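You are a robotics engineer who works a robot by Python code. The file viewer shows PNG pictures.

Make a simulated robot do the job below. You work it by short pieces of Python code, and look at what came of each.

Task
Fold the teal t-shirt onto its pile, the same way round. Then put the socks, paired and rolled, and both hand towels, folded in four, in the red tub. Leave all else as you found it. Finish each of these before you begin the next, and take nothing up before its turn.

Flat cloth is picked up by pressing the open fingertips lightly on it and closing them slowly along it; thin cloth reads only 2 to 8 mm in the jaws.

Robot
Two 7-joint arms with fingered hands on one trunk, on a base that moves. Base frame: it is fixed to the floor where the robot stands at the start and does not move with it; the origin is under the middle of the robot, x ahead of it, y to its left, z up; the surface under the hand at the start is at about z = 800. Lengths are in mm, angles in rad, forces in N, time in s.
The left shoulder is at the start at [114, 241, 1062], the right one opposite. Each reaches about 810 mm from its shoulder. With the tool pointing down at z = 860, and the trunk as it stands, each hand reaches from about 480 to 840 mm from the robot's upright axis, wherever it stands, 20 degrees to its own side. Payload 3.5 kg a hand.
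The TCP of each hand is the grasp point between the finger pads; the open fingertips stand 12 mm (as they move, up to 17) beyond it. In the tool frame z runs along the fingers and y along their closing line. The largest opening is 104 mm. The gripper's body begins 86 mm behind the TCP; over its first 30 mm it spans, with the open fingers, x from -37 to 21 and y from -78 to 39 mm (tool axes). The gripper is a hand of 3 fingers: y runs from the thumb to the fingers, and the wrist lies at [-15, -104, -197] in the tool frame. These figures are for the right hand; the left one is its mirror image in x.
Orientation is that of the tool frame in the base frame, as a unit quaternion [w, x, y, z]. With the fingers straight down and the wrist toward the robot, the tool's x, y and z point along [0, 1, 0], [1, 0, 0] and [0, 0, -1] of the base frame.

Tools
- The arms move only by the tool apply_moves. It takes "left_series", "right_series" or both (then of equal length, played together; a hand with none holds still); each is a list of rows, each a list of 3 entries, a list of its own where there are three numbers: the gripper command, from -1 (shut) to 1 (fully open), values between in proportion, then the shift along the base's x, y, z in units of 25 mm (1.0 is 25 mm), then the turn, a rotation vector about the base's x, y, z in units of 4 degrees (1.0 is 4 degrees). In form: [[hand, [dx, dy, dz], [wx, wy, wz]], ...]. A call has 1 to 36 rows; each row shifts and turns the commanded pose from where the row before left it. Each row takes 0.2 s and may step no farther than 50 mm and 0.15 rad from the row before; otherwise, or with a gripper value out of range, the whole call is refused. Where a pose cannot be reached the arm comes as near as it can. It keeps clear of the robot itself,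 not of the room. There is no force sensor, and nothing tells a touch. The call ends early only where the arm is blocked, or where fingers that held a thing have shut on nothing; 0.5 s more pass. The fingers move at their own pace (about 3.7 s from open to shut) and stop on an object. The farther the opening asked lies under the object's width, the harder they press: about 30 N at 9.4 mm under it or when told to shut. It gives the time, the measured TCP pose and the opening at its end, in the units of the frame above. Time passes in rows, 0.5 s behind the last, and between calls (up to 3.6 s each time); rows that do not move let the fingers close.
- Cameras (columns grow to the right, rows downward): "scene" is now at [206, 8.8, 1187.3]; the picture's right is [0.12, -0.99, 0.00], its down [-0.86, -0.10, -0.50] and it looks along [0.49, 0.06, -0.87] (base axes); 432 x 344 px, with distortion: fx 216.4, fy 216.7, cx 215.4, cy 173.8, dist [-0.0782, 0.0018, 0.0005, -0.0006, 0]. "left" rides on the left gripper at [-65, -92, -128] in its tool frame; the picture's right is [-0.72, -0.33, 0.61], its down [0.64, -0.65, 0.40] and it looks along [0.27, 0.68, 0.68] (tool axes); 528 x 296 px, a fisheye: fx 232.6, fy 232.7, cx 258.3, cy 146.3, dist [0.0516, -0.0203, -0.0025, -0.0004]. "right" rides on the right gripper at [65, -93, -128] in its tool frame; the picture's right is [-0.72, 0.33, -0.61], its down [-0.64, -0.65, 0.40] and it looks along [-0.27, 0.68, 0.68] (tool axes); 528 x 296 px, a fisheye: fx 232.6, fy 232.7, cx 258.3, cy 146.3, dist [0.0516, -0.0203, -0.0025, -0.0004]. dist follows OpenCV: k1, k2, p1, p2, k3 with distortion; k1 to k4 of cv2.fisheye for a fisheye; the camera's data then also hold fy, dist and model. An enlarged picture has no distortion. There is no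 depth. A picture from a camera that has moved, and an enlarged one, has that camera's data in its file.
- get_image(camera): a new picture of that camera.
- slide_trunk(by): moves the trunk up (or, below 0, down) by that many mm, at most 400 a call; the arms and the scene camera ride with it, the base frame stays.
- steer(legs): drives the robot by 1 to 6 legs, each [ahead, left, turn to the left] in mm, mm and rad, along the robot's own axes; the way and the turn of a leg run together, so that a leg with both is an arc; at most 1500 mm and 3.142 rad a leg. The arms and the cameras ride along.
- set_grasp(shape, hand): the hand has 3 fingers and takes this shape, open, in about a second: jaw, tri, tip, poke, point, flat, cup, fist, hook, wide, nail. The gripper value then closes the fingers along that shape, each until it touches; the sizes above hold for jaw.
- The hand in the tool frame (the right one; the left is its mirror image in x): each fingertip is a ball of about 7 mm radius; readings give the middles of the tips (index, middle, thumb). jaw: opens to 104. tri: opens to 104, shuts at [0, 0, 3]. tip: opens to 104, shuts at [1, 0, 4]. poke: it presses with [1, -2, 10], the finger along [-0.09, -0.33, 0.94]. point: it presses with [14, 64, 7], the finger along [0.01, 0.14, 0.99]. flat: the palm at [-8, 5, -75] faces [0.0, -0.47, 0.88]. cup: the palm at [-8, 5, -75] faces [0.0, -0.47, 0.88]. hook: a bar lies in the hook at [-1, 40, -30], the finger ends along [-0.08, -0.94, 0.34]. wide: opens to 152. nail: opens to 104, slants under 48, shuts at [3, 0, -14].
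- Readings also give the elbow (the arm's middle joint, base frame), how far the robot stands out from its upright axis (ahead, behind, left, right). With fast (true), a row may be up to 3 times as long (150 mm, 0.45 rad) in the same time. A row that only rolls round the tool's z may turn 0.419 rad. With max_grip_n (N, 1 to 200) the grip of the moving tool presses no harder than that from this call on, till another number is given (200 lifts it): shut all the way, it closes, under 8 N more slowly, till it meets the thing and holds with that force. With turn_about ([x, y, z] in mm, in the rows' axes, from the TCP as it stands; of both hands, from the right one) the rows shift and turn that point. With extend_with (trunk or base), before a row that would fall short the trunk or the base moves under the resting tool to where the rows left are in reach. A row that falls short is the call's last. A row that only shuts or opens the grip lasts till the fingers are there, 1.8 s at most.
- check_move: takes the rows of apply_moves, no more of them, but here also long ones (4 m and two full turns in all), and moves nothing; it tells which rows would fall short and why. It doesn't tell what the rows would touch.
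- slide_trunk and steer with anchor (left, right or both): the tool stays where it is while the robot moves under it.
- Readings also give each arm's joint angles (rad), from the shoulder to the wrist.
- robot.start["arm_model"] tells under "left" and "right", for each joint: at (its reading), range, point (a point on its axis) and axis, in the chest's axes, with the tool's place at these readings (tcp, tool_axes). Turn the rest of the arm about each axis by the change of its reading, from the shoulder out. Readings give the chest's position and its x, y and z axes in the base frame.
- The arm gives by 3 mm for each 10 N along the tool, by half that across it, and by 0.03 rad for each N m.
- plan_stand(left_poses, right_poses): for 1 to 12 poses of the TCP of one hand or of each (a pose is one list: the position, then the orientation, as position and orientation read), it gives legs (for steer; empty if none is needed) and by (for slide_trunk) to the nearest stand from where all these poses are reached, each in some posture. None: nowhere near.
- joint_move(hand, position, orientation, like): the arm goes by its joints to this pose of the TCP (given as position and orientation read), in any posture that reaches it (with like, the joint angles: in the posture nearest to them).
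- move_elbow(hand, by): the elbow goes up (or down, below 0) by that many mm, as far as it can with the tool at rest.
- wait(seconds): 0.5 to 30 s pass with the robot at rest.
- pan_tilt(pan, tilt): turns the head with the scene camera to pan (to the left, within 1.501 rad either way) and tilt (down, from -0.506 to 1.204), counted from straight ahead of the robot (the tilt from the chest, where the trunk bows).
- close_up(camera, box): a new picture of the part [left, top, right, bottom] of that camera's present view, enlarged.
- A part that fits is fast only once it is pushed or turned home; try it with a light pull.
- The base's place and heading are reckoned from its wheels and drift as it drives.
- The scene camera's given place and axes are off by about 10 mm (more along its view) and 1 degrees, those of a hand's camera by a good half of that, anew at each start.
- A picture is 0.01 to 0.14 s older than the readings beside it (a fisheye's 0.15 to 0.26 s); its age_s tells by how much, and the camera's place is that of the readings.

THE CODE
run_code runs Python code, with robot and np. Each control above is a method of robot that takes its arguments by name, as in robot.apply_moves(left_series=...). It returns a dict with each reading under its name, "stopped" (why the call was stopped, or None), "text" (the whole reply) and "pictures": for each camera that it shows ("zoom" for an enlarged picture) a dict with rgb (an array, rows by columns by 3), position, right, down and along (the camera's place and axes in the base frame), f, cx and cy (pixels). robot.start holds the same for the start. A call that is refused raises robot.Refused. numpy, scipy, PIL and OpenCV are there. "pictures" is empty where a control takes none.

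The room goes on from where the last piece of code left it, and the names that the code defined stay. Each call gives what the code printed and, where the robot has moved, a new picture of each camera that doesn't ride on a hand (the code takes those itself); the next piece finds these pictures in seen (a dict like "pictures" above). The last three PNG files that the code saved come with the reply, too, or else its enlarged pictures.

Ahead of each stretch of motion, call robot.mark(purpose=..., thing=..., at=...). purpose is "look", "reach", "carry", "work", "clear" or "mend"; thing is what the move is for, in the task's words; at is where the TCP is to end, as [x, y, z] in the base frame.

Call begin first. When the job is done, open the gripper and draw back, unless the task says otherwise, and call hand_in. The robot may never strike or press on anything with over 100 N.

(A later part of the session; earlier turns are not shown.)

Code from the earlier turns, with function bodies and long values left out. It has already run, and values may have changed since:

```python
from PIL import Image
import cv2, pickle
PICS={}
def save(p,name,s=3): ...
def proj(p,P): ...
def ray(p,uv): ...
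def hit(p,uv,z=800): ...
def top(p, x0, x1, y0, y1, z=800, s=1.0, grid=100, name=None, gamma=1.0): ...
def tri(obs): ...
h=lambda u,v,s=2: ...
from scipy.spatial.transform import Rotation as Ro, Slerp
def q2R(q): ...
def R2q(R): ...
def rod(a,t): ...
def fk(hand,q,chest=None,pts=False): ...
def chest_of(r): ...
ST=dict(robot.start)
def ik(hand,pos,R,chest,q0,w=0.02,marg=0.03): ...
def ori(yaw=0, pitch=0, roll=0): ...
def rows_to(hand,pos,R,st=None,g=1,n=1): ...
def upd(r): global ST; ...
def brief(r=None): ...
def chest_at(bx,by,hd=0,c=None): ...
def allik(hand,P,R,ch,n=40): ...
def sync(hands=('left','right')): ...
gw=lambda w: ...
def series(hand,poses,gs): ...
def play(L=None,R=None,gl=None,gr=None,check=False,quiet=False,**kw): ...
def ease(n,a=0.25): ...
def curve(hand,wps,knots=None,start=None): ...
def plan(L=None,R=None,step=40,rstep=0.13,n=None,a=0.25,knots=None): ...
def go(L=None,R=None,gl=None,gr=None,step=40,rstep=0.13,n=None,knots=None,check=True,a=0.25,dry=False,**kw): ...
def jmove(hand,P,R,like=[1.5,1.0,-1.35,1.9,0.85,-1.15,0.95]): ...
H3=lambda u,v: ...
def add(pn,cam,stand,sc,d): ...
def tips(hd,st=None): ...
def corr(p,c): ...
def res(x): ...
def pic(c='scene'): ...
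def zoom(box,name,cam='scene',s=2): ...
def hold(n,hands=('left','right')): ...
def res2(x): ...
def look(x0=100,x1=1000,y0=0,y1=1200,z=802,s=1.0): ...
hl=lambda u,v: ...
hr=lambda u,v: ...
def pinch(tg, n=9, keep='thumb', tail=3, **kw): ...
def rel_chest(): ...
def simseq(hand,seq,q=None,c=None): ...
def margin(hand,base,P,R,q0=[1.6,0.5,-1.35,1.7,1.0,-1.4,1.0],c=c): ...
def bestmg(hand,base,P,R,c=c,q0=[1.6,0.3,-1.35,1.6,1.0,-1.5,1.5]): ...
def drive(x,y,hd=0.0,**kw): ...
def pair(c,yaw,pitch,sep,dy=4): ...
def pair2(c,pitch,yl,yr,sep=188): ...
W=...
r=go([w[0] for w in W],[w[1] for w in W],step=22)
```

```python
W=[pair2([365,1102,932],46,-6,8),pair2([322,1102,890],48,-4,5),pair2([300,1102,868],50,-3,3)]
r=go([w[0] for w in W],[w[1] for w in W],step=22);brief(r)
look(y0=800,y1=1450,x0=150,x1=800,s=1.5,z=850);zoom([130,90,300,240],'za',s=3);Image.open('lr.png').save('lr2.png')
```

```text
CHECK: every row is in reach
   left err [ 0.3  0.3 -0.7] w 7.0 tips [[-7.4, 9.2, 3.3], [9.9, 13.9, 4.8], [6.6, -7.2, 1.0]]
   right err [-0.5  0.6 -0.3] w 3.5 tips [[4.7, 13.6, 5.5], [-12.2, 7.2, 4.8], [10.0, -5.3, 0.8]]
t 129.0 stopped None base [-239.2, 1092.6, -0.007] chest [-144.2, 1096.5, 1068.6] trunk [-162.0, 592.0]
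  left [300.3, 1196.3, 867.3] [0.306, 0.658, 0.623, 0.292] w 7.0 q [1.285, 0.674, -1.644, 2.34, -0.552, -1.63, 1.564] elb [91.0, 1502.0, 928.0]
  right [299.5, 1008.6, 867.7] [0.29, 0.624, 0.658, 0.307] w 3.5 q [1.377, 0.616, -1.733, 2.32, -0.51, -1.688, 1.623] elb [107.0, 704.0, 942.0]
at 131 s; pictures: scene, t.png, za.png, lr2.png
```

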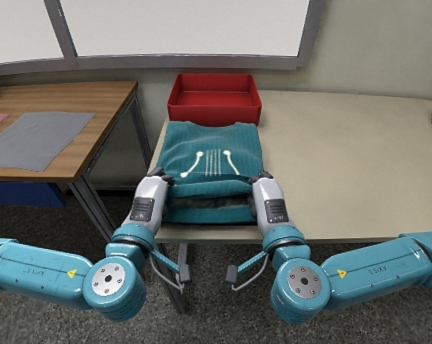

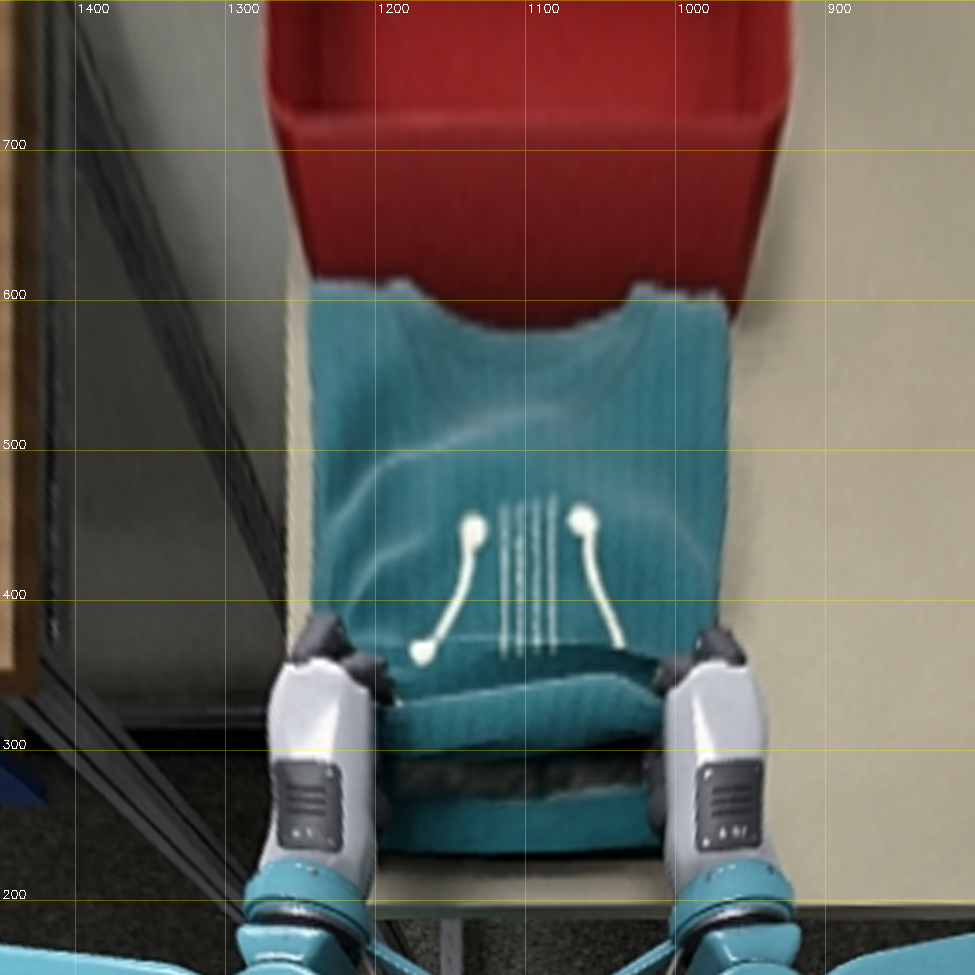

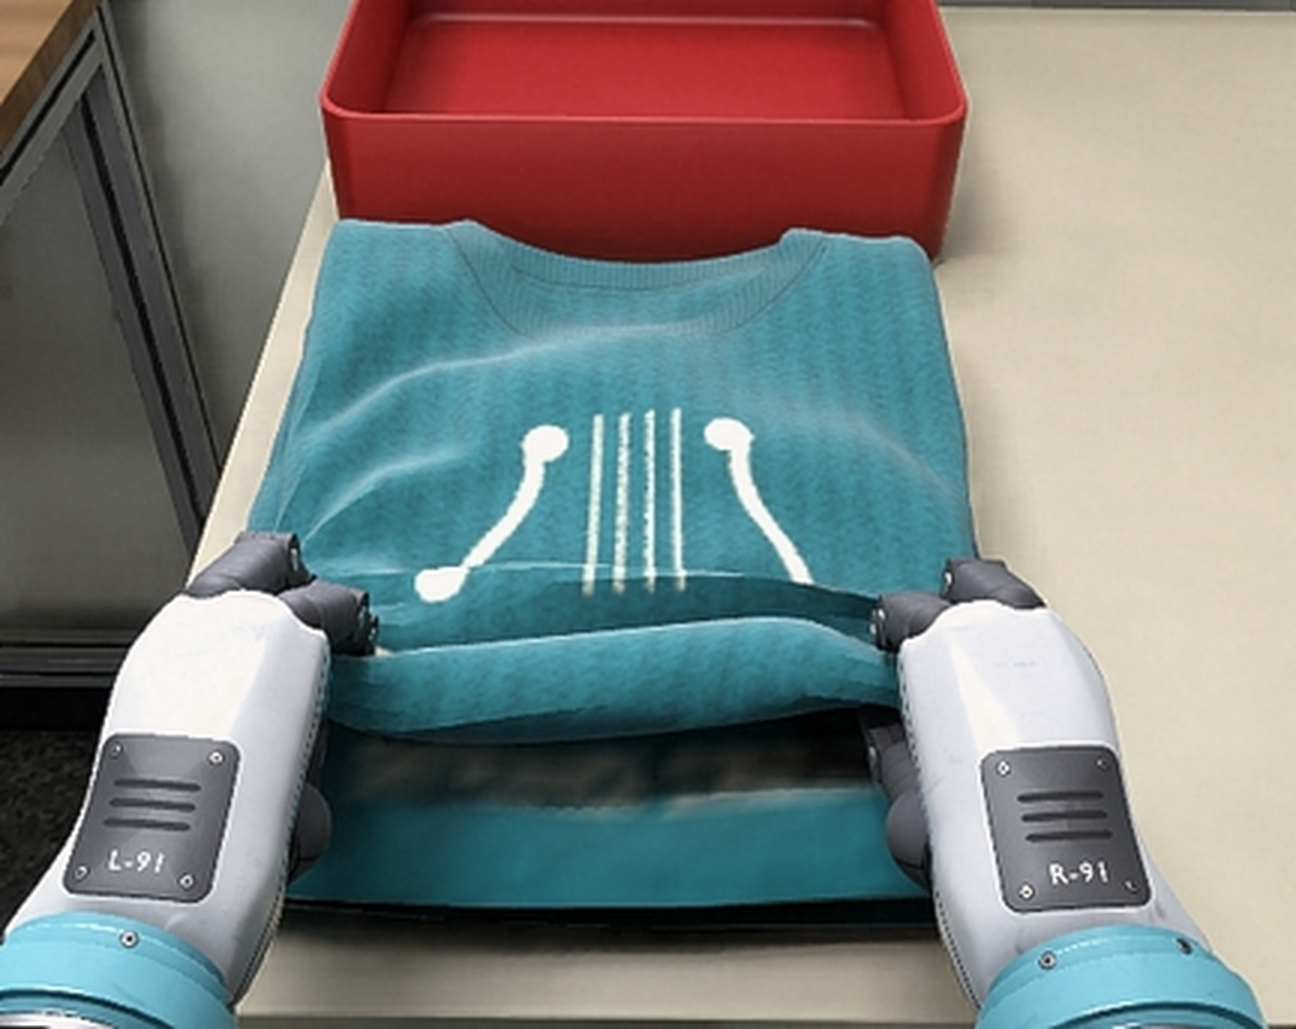

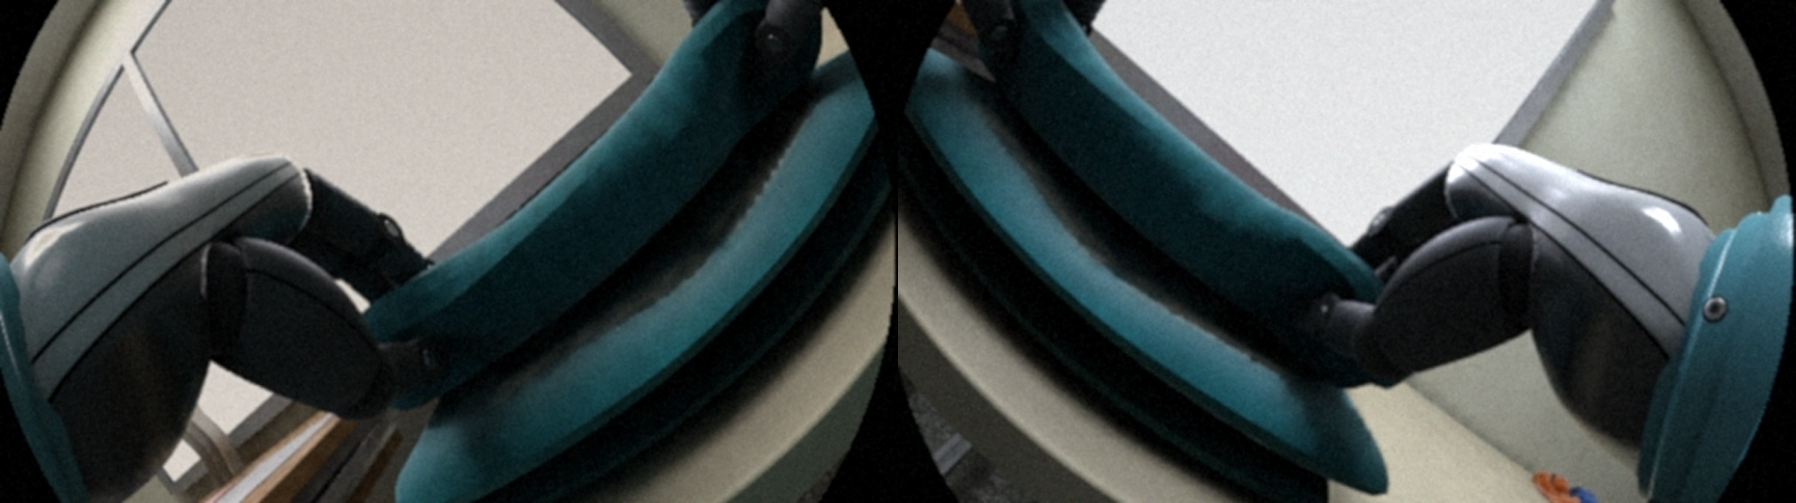

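```python
W=[pair2([280,1102,866],50,-2,2)]
r=go([w[0] for w in W],[w[1] for w in W],step=10)
robot.mark(purpose='clear',thing='teal t-shirt',at=[190,1102,875])
W=[pair2([277,1102,871],50,-2,2)]
r=go([w[0] for w in W],[w[1] for w in W],n=6,gl=gw(42),gr=gw(42),check=False);brief(r)
look(y0=800,y1=1450,x0=150,x1=800,s=1.5,z=855);zoom([130,90,300,240],'za',s=3);Image.open('lr.png').save('lr2.png')
```

```text
CHECK: every row is in reach
   left err [ 1.   0.4 -0.8] w 7.0 tips [[-7.4, 9.2, 3.3], [9.9, 13.9, 4.8], [6.6, -7.2, 1.0]]
   right err [-0.3  0.5 -0.3] w 3.5 tips [[4.7, 13.6, 5.5], [-12.1, 8.7, 4.5], [10.0, -5.3, 0.8]]
   left err [ 0.4  0.9 -0.3] w 43.2 tips [[-5.9, 29.0, 4.3], [11.0, 28.2, 4.2], [-0.6, -31.0, 3.0]]
   right err [ 0.5 -0.5  0.2] w 44.8 tips [[6.1, 28.6, 4.2], [-10.4, 28.4, 3.9], [-0.1, -29.8, 3.0]]
t 138.4 stopped None base [-239.2, 1092.6, -0.007] chest [-144.0, 1096.4, 1067.3] trunk [-162.0, 592.0]
  left [277.4, 1196.9, 870.7] [0.305, 0.653, 0.628, 0.294] w 43.2 q [1.276, 0.66, -1.674, 2.412, -0.585, -1.728, 1.536] elb [91.0, 1499.0, 923.0]
  right [277.5, 1007.5, 871.2] [0.294, 0.631, 0.65, 0.304] w 44.8 q [1.365, 0.592, -1.754, 2.386, -0.539, -1.799, 1.592] elb [109.0, 711.0, 936.0]
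at 138 s; pictures: scene, t.png, za.png, lr2.png
```

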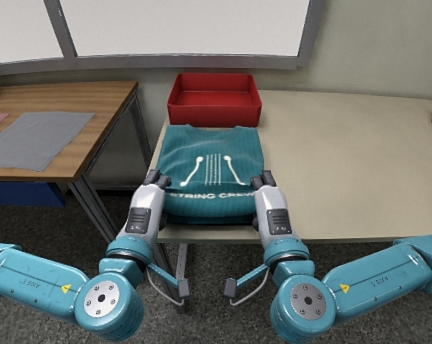

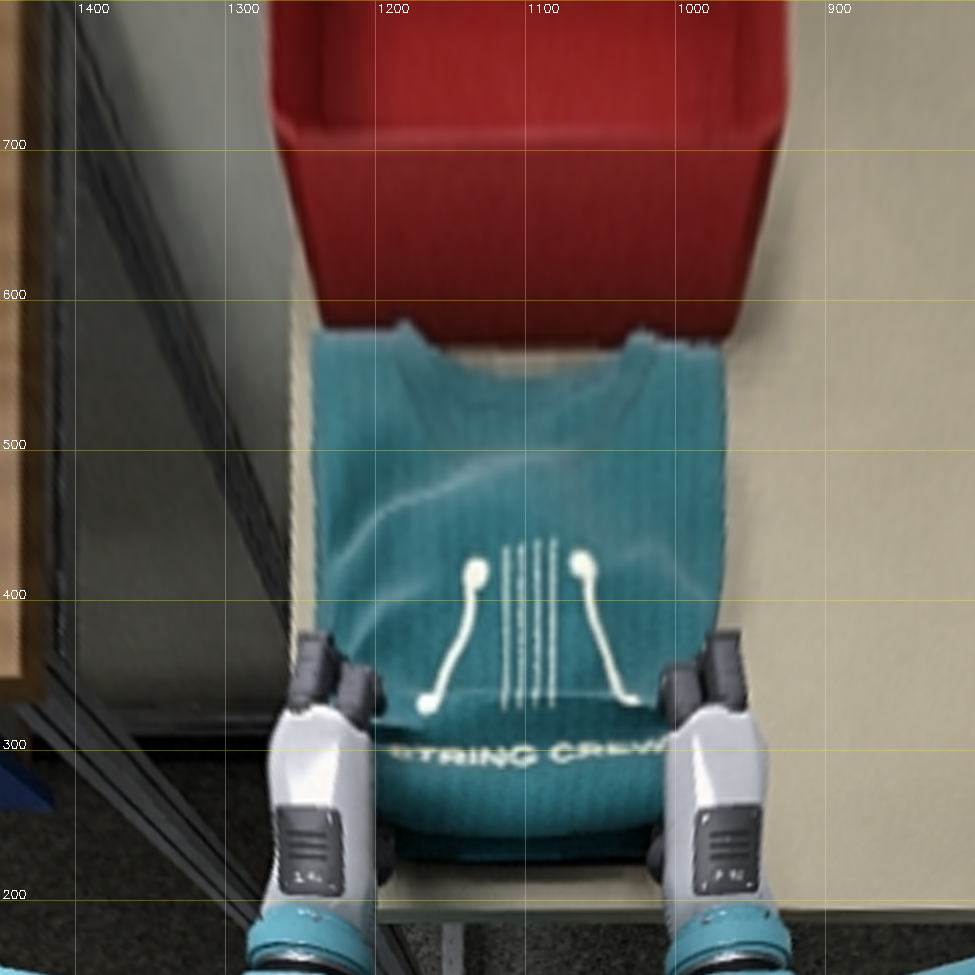

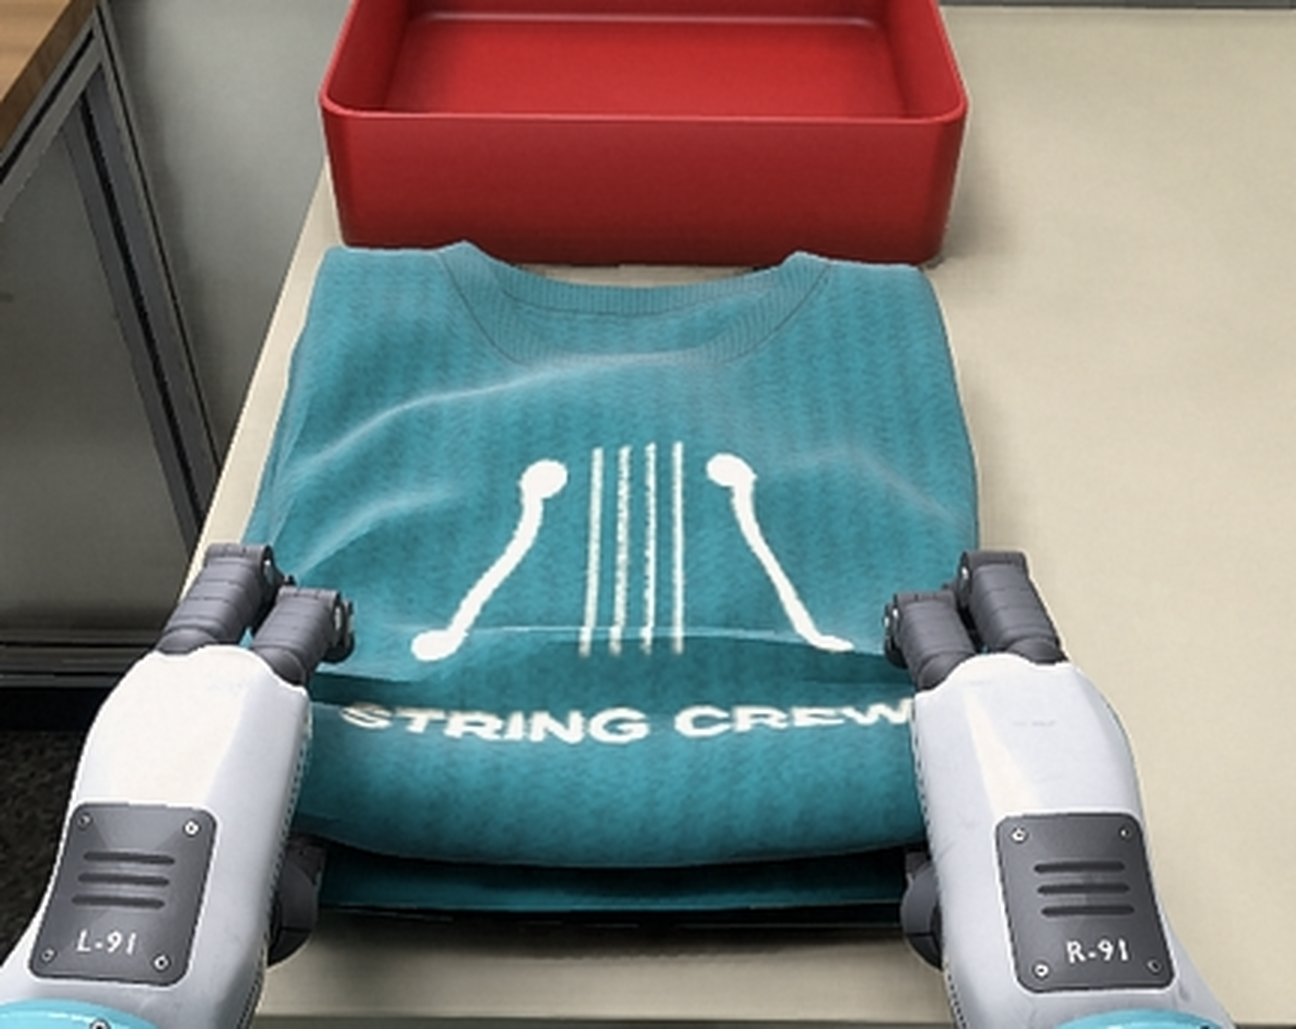

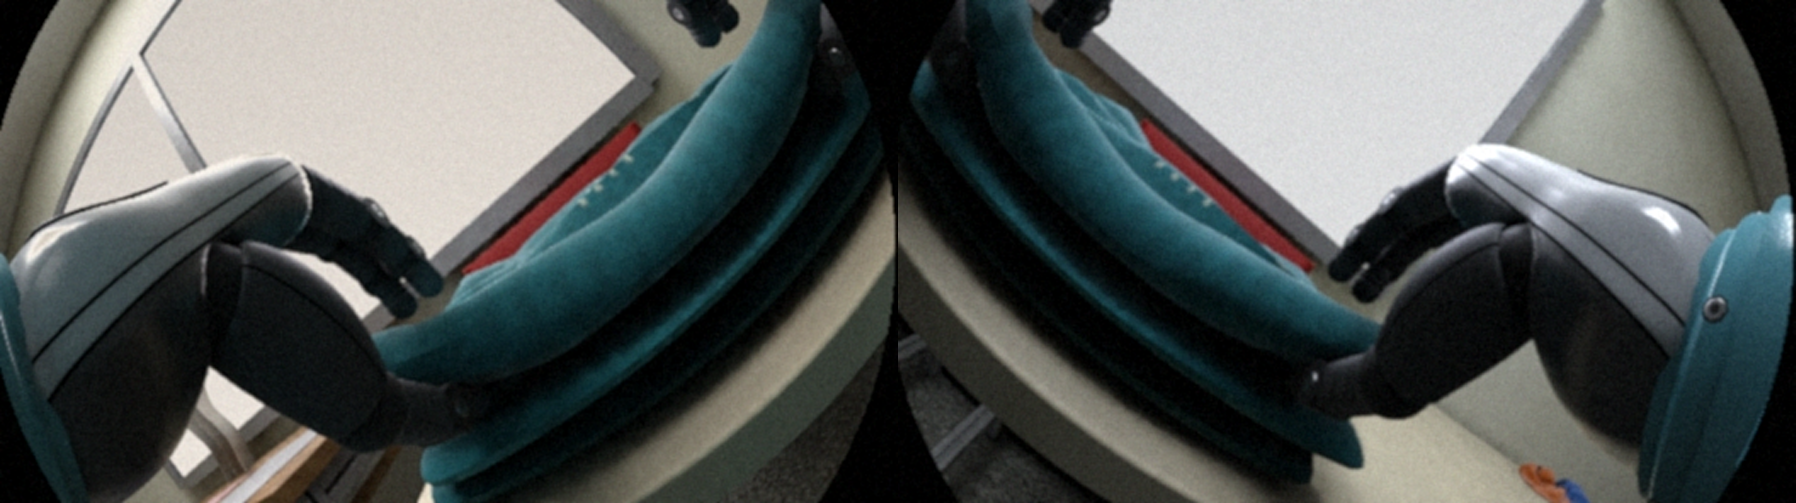

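```python
drive(-310,1092,-0.007)
look(y0=800,y1=1450,x0=150,x1=800,s=1.5,z=855);zoom([140,90,290,215],'za',s=3);Image.open('lr.png').save('lr2.png')
```

```text
base [-309.0, 1095.7, -0.002] None L [206.2, 1195.9, 871.1] 42.0 R [205.8, 1006.3, 871.0] 43.8
at 140 s; pictures: scene, t.png, za.png, lr2.png
```

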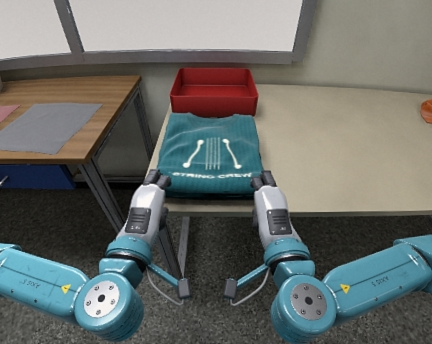

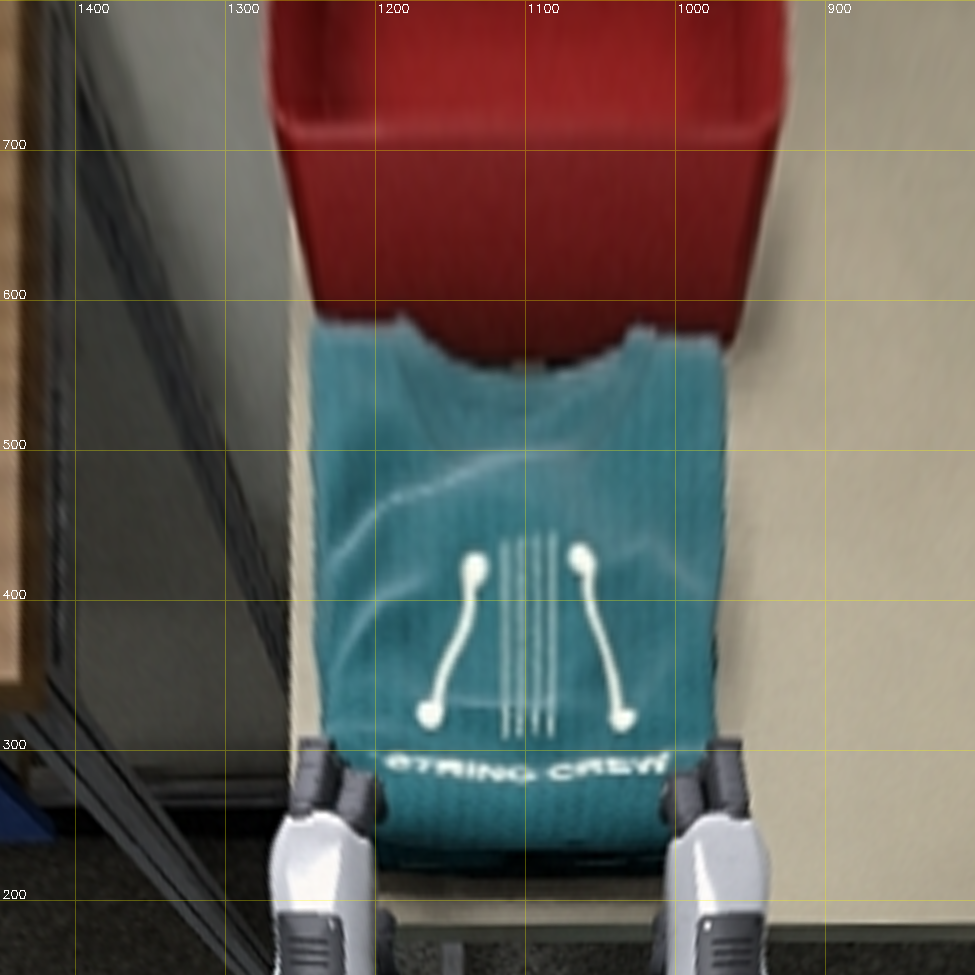

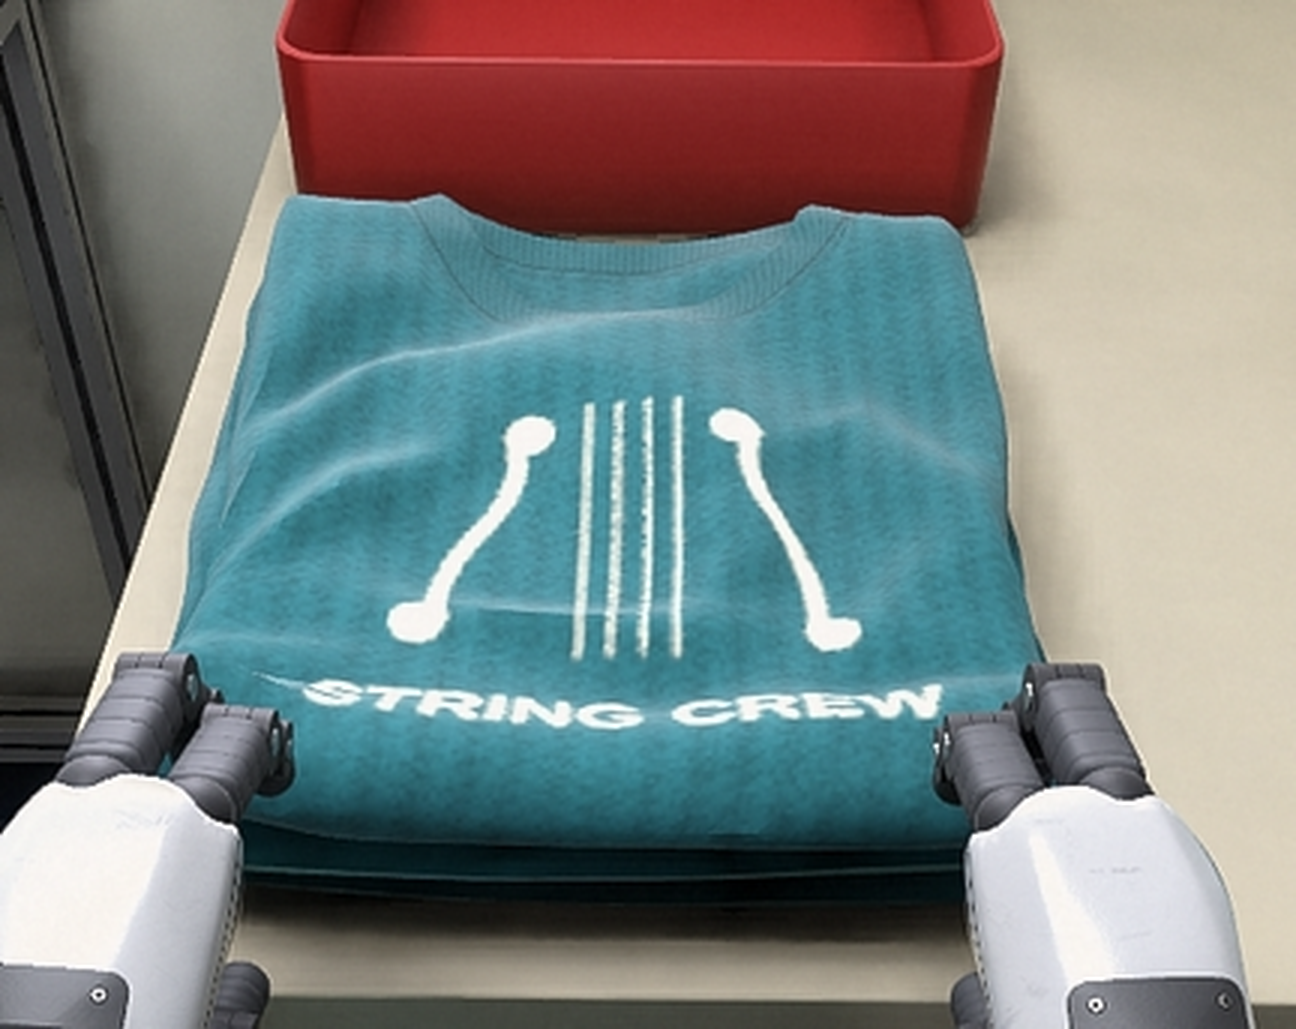

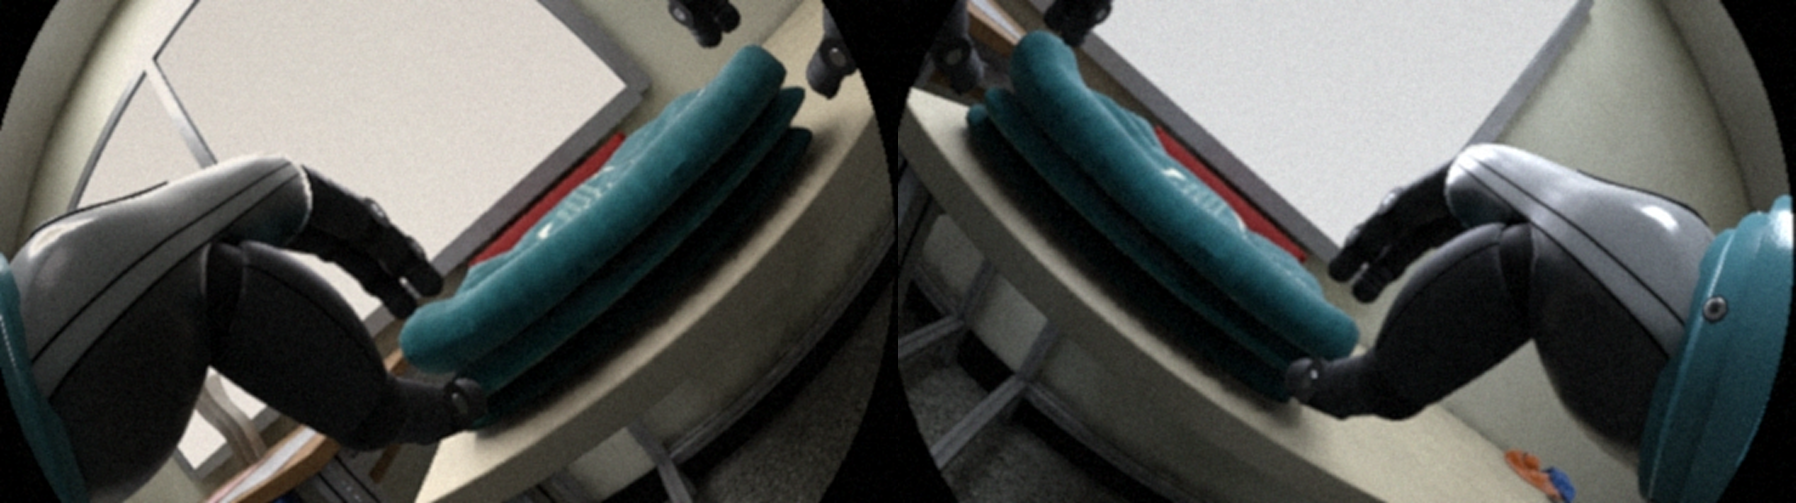

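```python
def front(p,x,y0,y1,z0,z1,s=3,gamma=0.7):
    zs=np.arange(z1,z0,-1/s);ys=np.arange(y1,y0,-1/s);Zg,Yg=np.meshgrid(zs,ys,indexing='ij')
    uv=proj(p,np.stack([np.full(Zg.size,x),Yg.ravel(),Zg.ravel()],1)).astype(np.float32)
    im=cv2.remap(p['rgb'],uv[:,0].reshape(Zg.shape),uv[:,1].reshape(Zg.shape),cv2.INTER_CUBIC);im=np.ascontiguousarray((255*(im/255.)**gamma).astype(np.uint8))
    for z in range(int(np.ceil(z0/20))*20,z1,20):
        r=int((z1-z)*s);cv2.line(im,(0,r),(30,r),(255,255,0),1);cv2.line(im,(im.shape[1]-30,r),(im.shape[1],r),(255,255,0),1);cv2.putText(im,str(z),(32,r+4),0,0.4,(255,255,0),1)
    return im
zl=zoom([230,10,490,260],'zl',cam='left',s=0);zr=zoom([30,10,290,260],'zr',cam='right',s=0)
Image.fromarray(np.vstack([front(zl,255,900,1300,780,920),front(zl,450,900,1300,780,920),front(zr,450,900,1300,780,920)])).save('f.png')
```

```text
at 140 s; pictures: f.png
```

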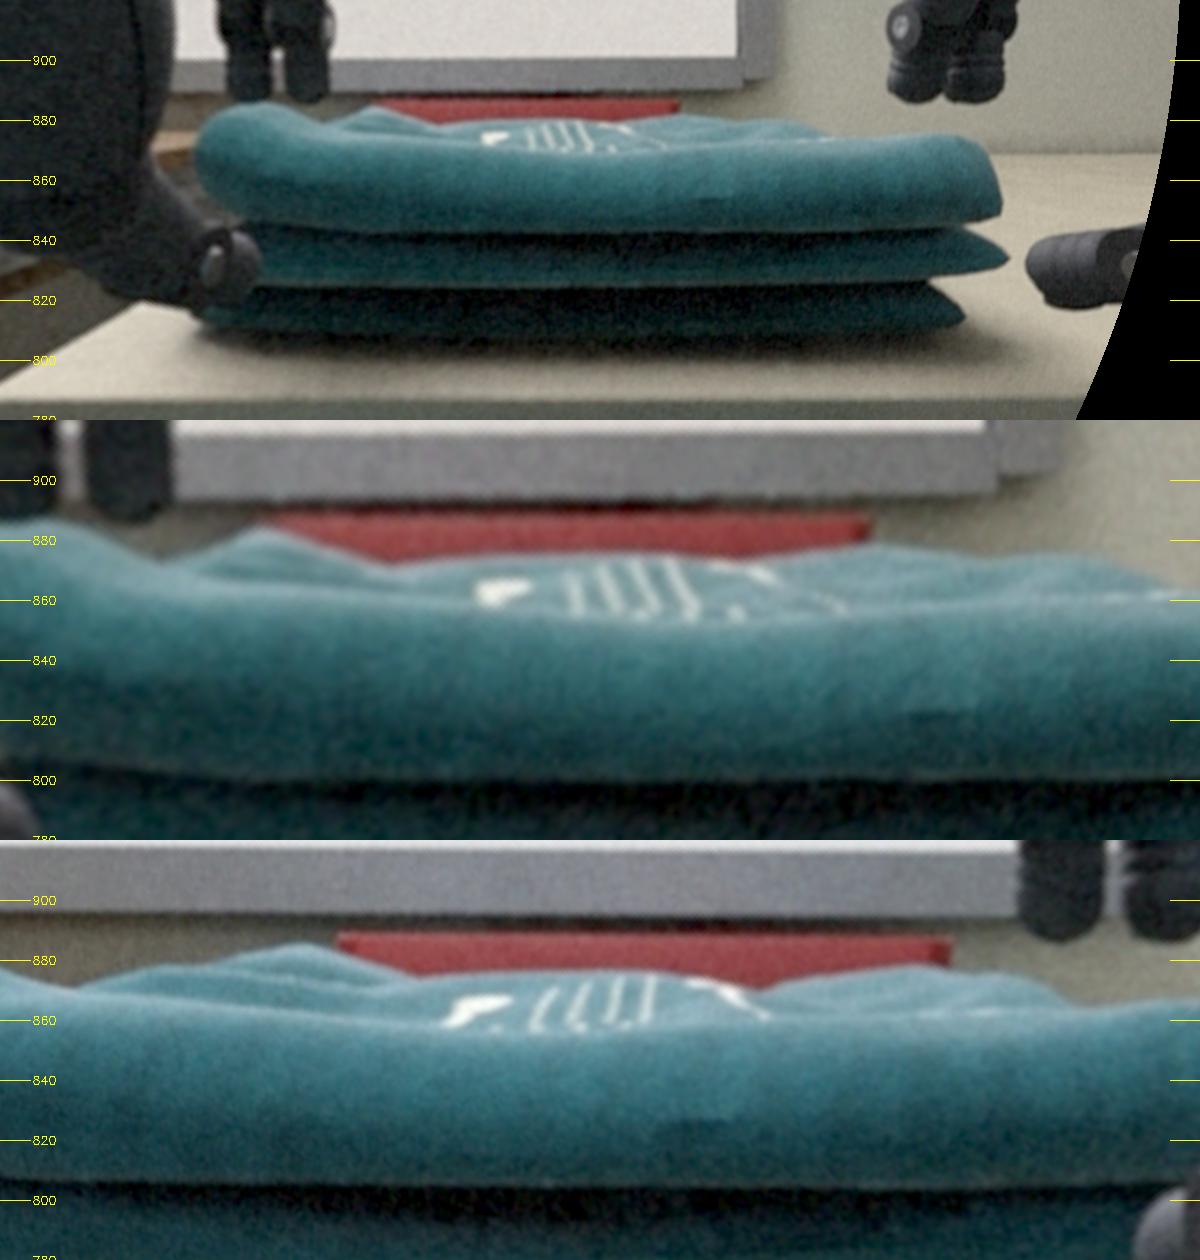

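```python
def W2(rel,z,yaw=0,pitch=0):
    bx,by,bh=ST['robot x, y, heading'];v=Ro.from_euler('z',bh).apply([rel[0],rel[1],0])
    return (np.array([bx+v[0],by+v[1],z]),ori(yaw+np.degrees(bh),pitch))
robot.mark(purpose='reach',thing='socks',at=[588,80,812])
r=go([([200,1215,925],ori(-15,35)),W2((640,150),950,-70,3)],[([195,980,915],ori(8,35)),W2((520,-200),940,38,1)],gl=gw(36),gr=gw(40))
drive(-60,-20,0)
r=upd(robot.pan_tilt(pan=0.0,tilt=0.9));brief()
look(y0=-400,y1=400,x0=180,x1=1000,s=1.3)
```

```text
CHECK: left hand would fall short: row 3, 4, 5, 6 (row 3: joint 4 at its end (1 is at the shoulder); short by 22.0 mm and 0.105 rad; another posture of the arm reaches the last pose; with extend_with the robot looks for a place from which the rows are in reach)
right hand would fall short: row 3, 4, 5, 6, 7, 8, 9, 10 (row 3: joint 4 at its end (1 is at the shoulder); short by 7.0 mm and 0.035 rad; another posture of the arm reaches the last pose; with extend_with the robot looks for a place from which the rows are in reach)
left fingertips at the last pose, as now bent (base frame): [[335.0, 1216.0, 947.0], [351.0, 1221.0, 947.0], [321.0, 1271.0, 945.0]]
right fingertips at the last pose, as now bent (base frame): [[230.0, 917.0, 936.0], [240.0, 903.0, 937.0], [188.0, 877.0, 936.0]]
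Traceback (most recent call last):
  File "code53", line 5, in <module>
    r=go([([200,1215,925],ori(-15,35)),W2((640,150),950,-70,3)],[([195,980,915],ori(8,35)),W2((520,-200),940,38,1)],gl=gw(36),gr=gw(40))
  File "code13", line 67, in go
    if not ok: raise RuntimeError('out of reach')
               ^^^^^^^^^^^^^^^^^^^^^^^^^^^^^^^^^^
RuntimeError: out of reach
at 140 s; pictures: scene
```

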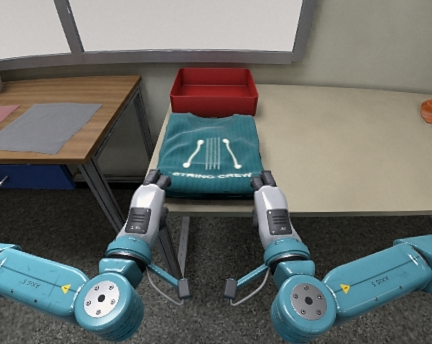

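```python
r=go([([212,1198,915],ori(-2,42)),([260,1215,945],ori(-25,25)),W2((640,150),950,-70,3)],[([212,1003,912],ori(2,42)),([240,970,940],ori(14,25)),W2((550,-200),945,38,1)],gl=gw(36),gr=gw(40))
drive(-70,-20,0)
r=upd(robot.pan_tilt(pan=0.0,tilt=0.9));brief()
look(y0=-400,y1=400,x0=180,x1=1000,s=1.3)
```

```text
CHECK: every row is in reach
   left err [-0.3 -0.2  0.3] w 35.2 tips [[-5.8, 26.3, 4.7], [11.2, 24.6, 3.2], [0.5, -25.3, 2.1]]
   right err [-0.1 -0.1 -0.4] w 41.2 tips [[6.2, 27.0, 3.6], [-11.1, 27.0, 3.0], [-0.6, -28.3, 2.4]]
base [-73.1, -32.2, -0.013] None L [567.9, 112.5, 949.8] 35.2 R [475.6, -236.4, 945.2] 41.2
t 150.0 stopped None base [-73.1, -32.5, -0.013] chest [21.5, -33.5, 1067.0] trunk [-161.0, 593.0]
  left [568.1, 111.9, 949.7] [0.025, 0.985, 0.172, 0.004] w 35.2 q [1.824, 0.611, -1.255, 1.229, 1.852, -1.279, -0.618] elb [308.0, 355.0, 1067.0]
  right [475.8, -237.0, 945.0] [0.003, 0.443, 0.896, 0.009] w 41.2 q [1.801, 1.009, -1.257, 1.958, 1.47, -1.201, 0.309] elb [220.0, -516.0, 1064.0]
at 150 s; pictures: scene, lr.png, s.png, t.png
```

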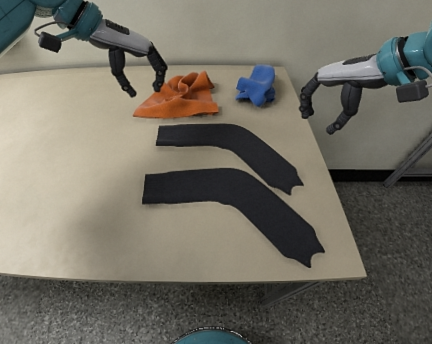

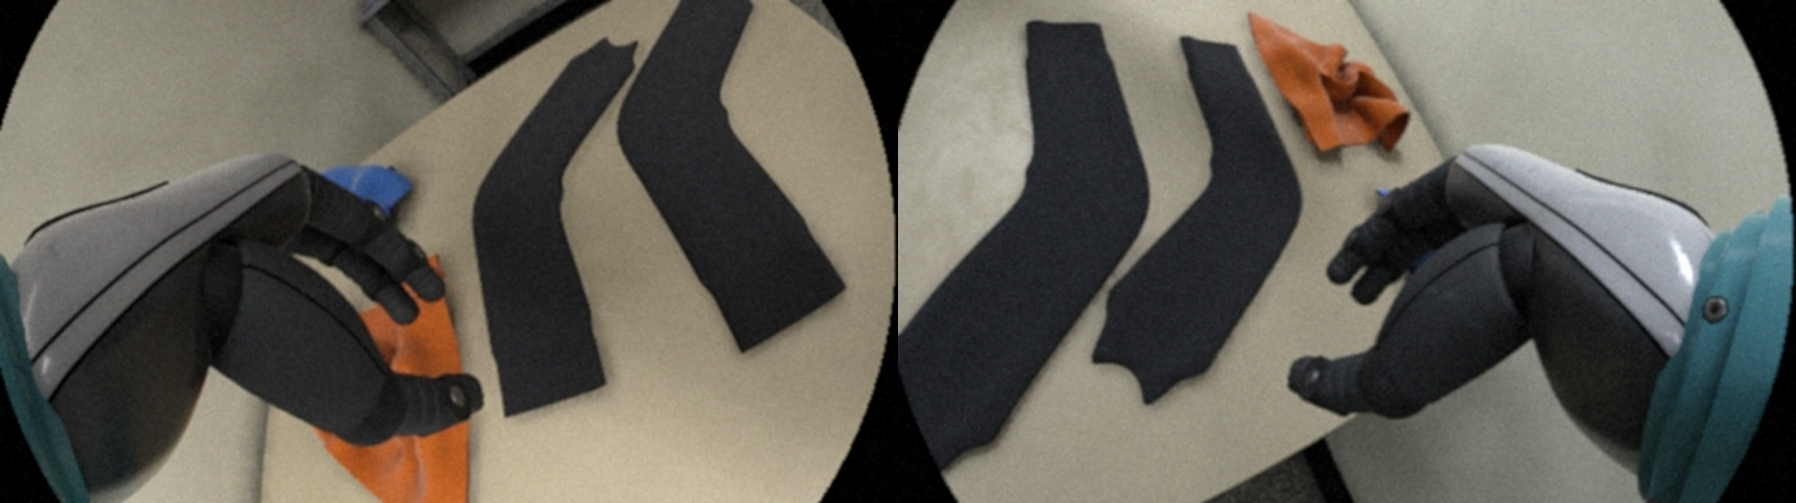

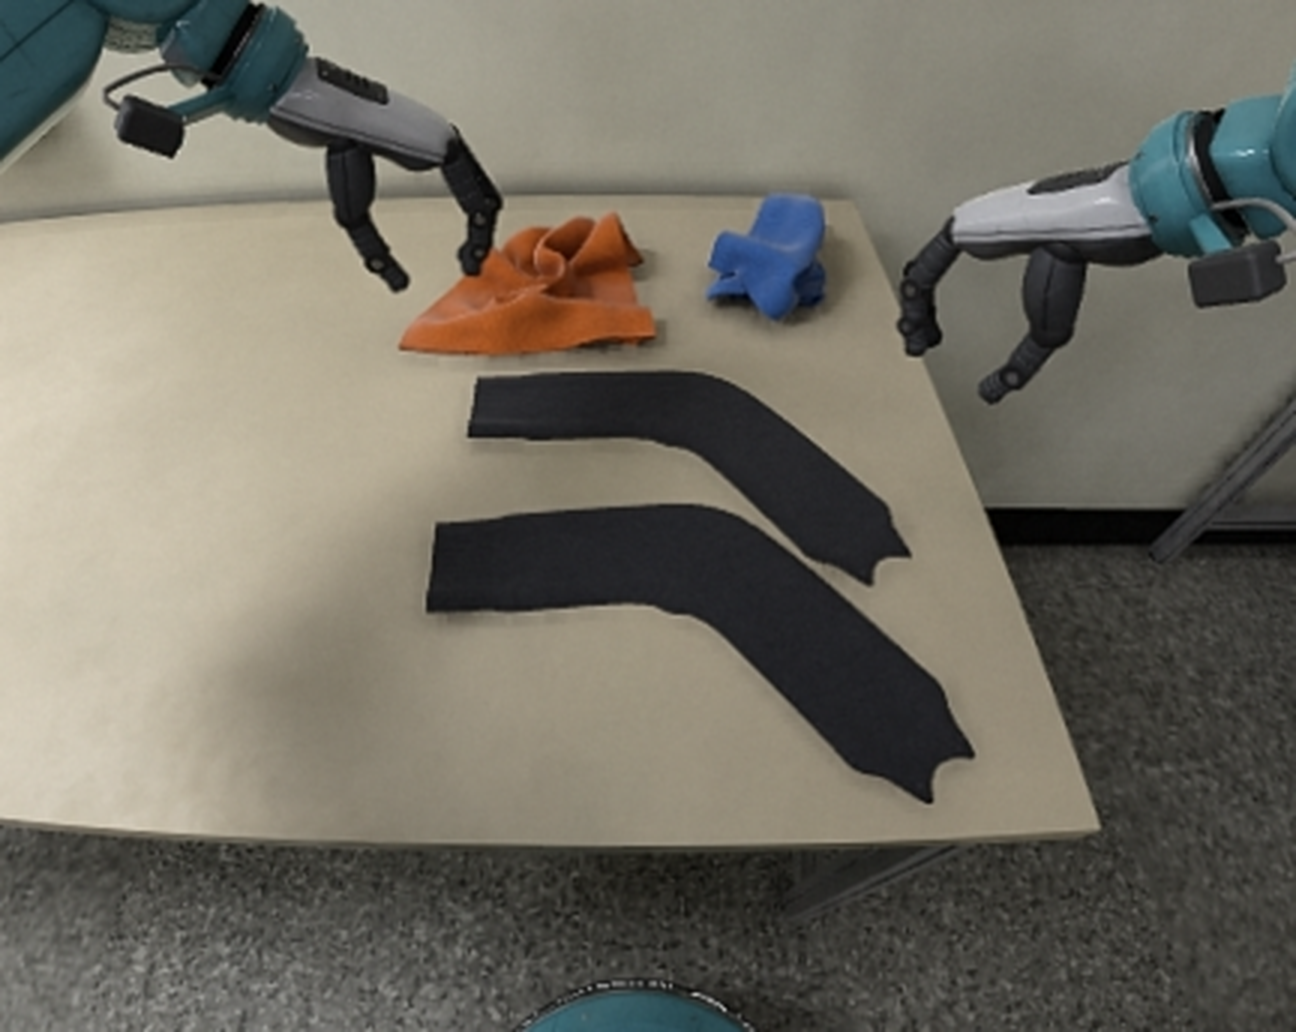

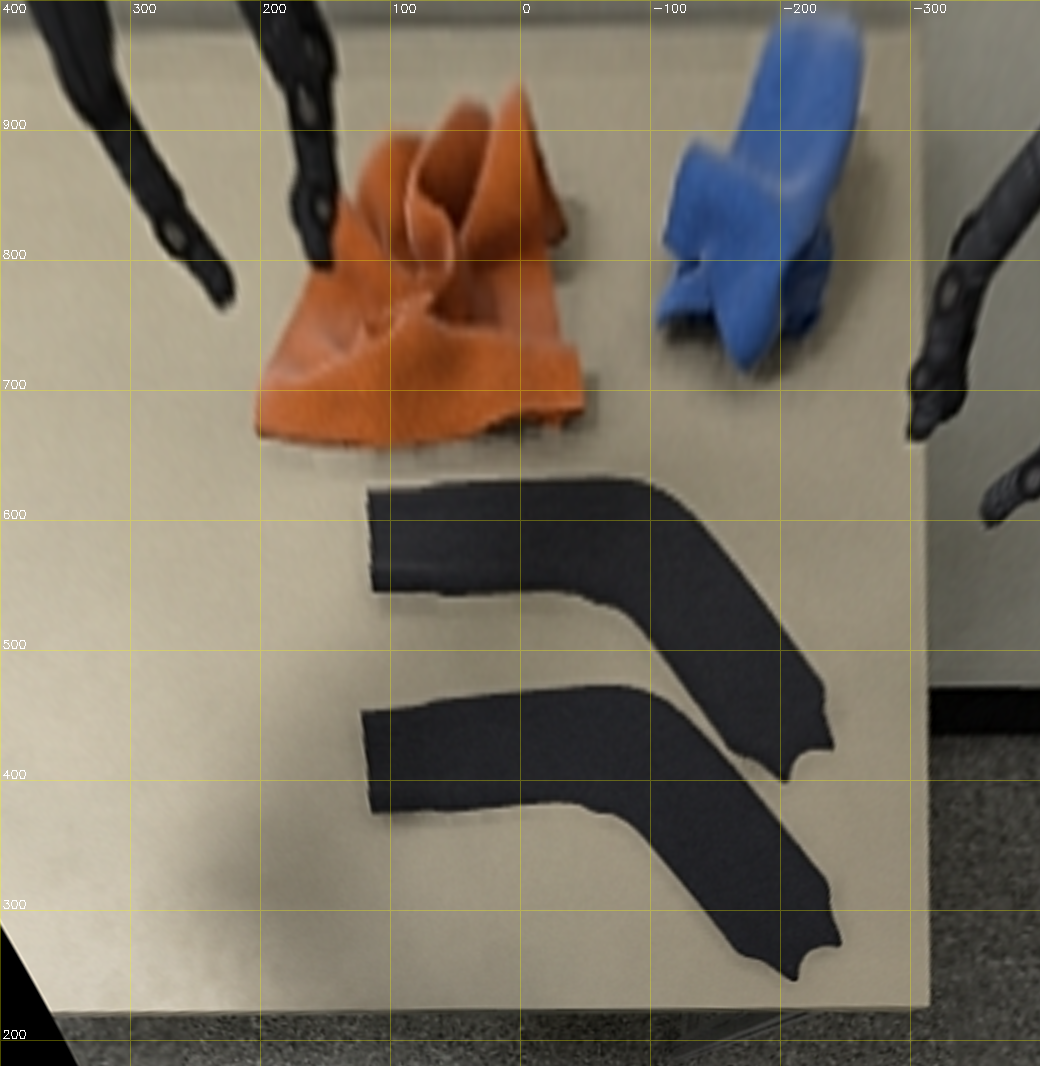

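```python
def bsave(p,name,s=2,g=0.55):
    a=(255*(p['rgb']/255.)**g).astype(np.uint8);Image.fromarray(cv2.resize(a,None,fx=s,fy=s,interpolation=cv2.INTER_CUBIC)).save(name+'.png')
z=zoom([90,130,230,270],'zr',cam='right',s=0);bsave(z,'zr')
z=zoom([270,110,510,260],'zl',cam='left',s=0);bsave(z,'zl')
z=zoom([130,110,340,275],'za',s=0);top(z,200,700,-300,200,s=2,grid=50,name='t',gamma=0.6,z=803)
print(hit(PICS['l'],[hl(505,416),hl(605,384),hl(742,352),hl(845,287)],803).round())
print(hit(PICS['r'],[hr(1093,362),hr(1148,404),hr(1130,366),hr(1183,37),hr(1236,45),hr(1028,22),hr(1101,24)],803).round())
```

```text
[[621. 113. 803.]
 [543. 109. 803.]
 [452. 118. 803.]
 [371. 109. 803.]]
[[ 400. -204.  803.]
 [ 426. -239.  803.]
 [ 423. -213.  803.]
 [ 551.  117.  803.]
 [ 623.  119.  803.]
 [ 378.  118.  803.]
 [ 456.  122.  803.]]
at 150 s; pictures: zr.png, zl.png, t.png
```

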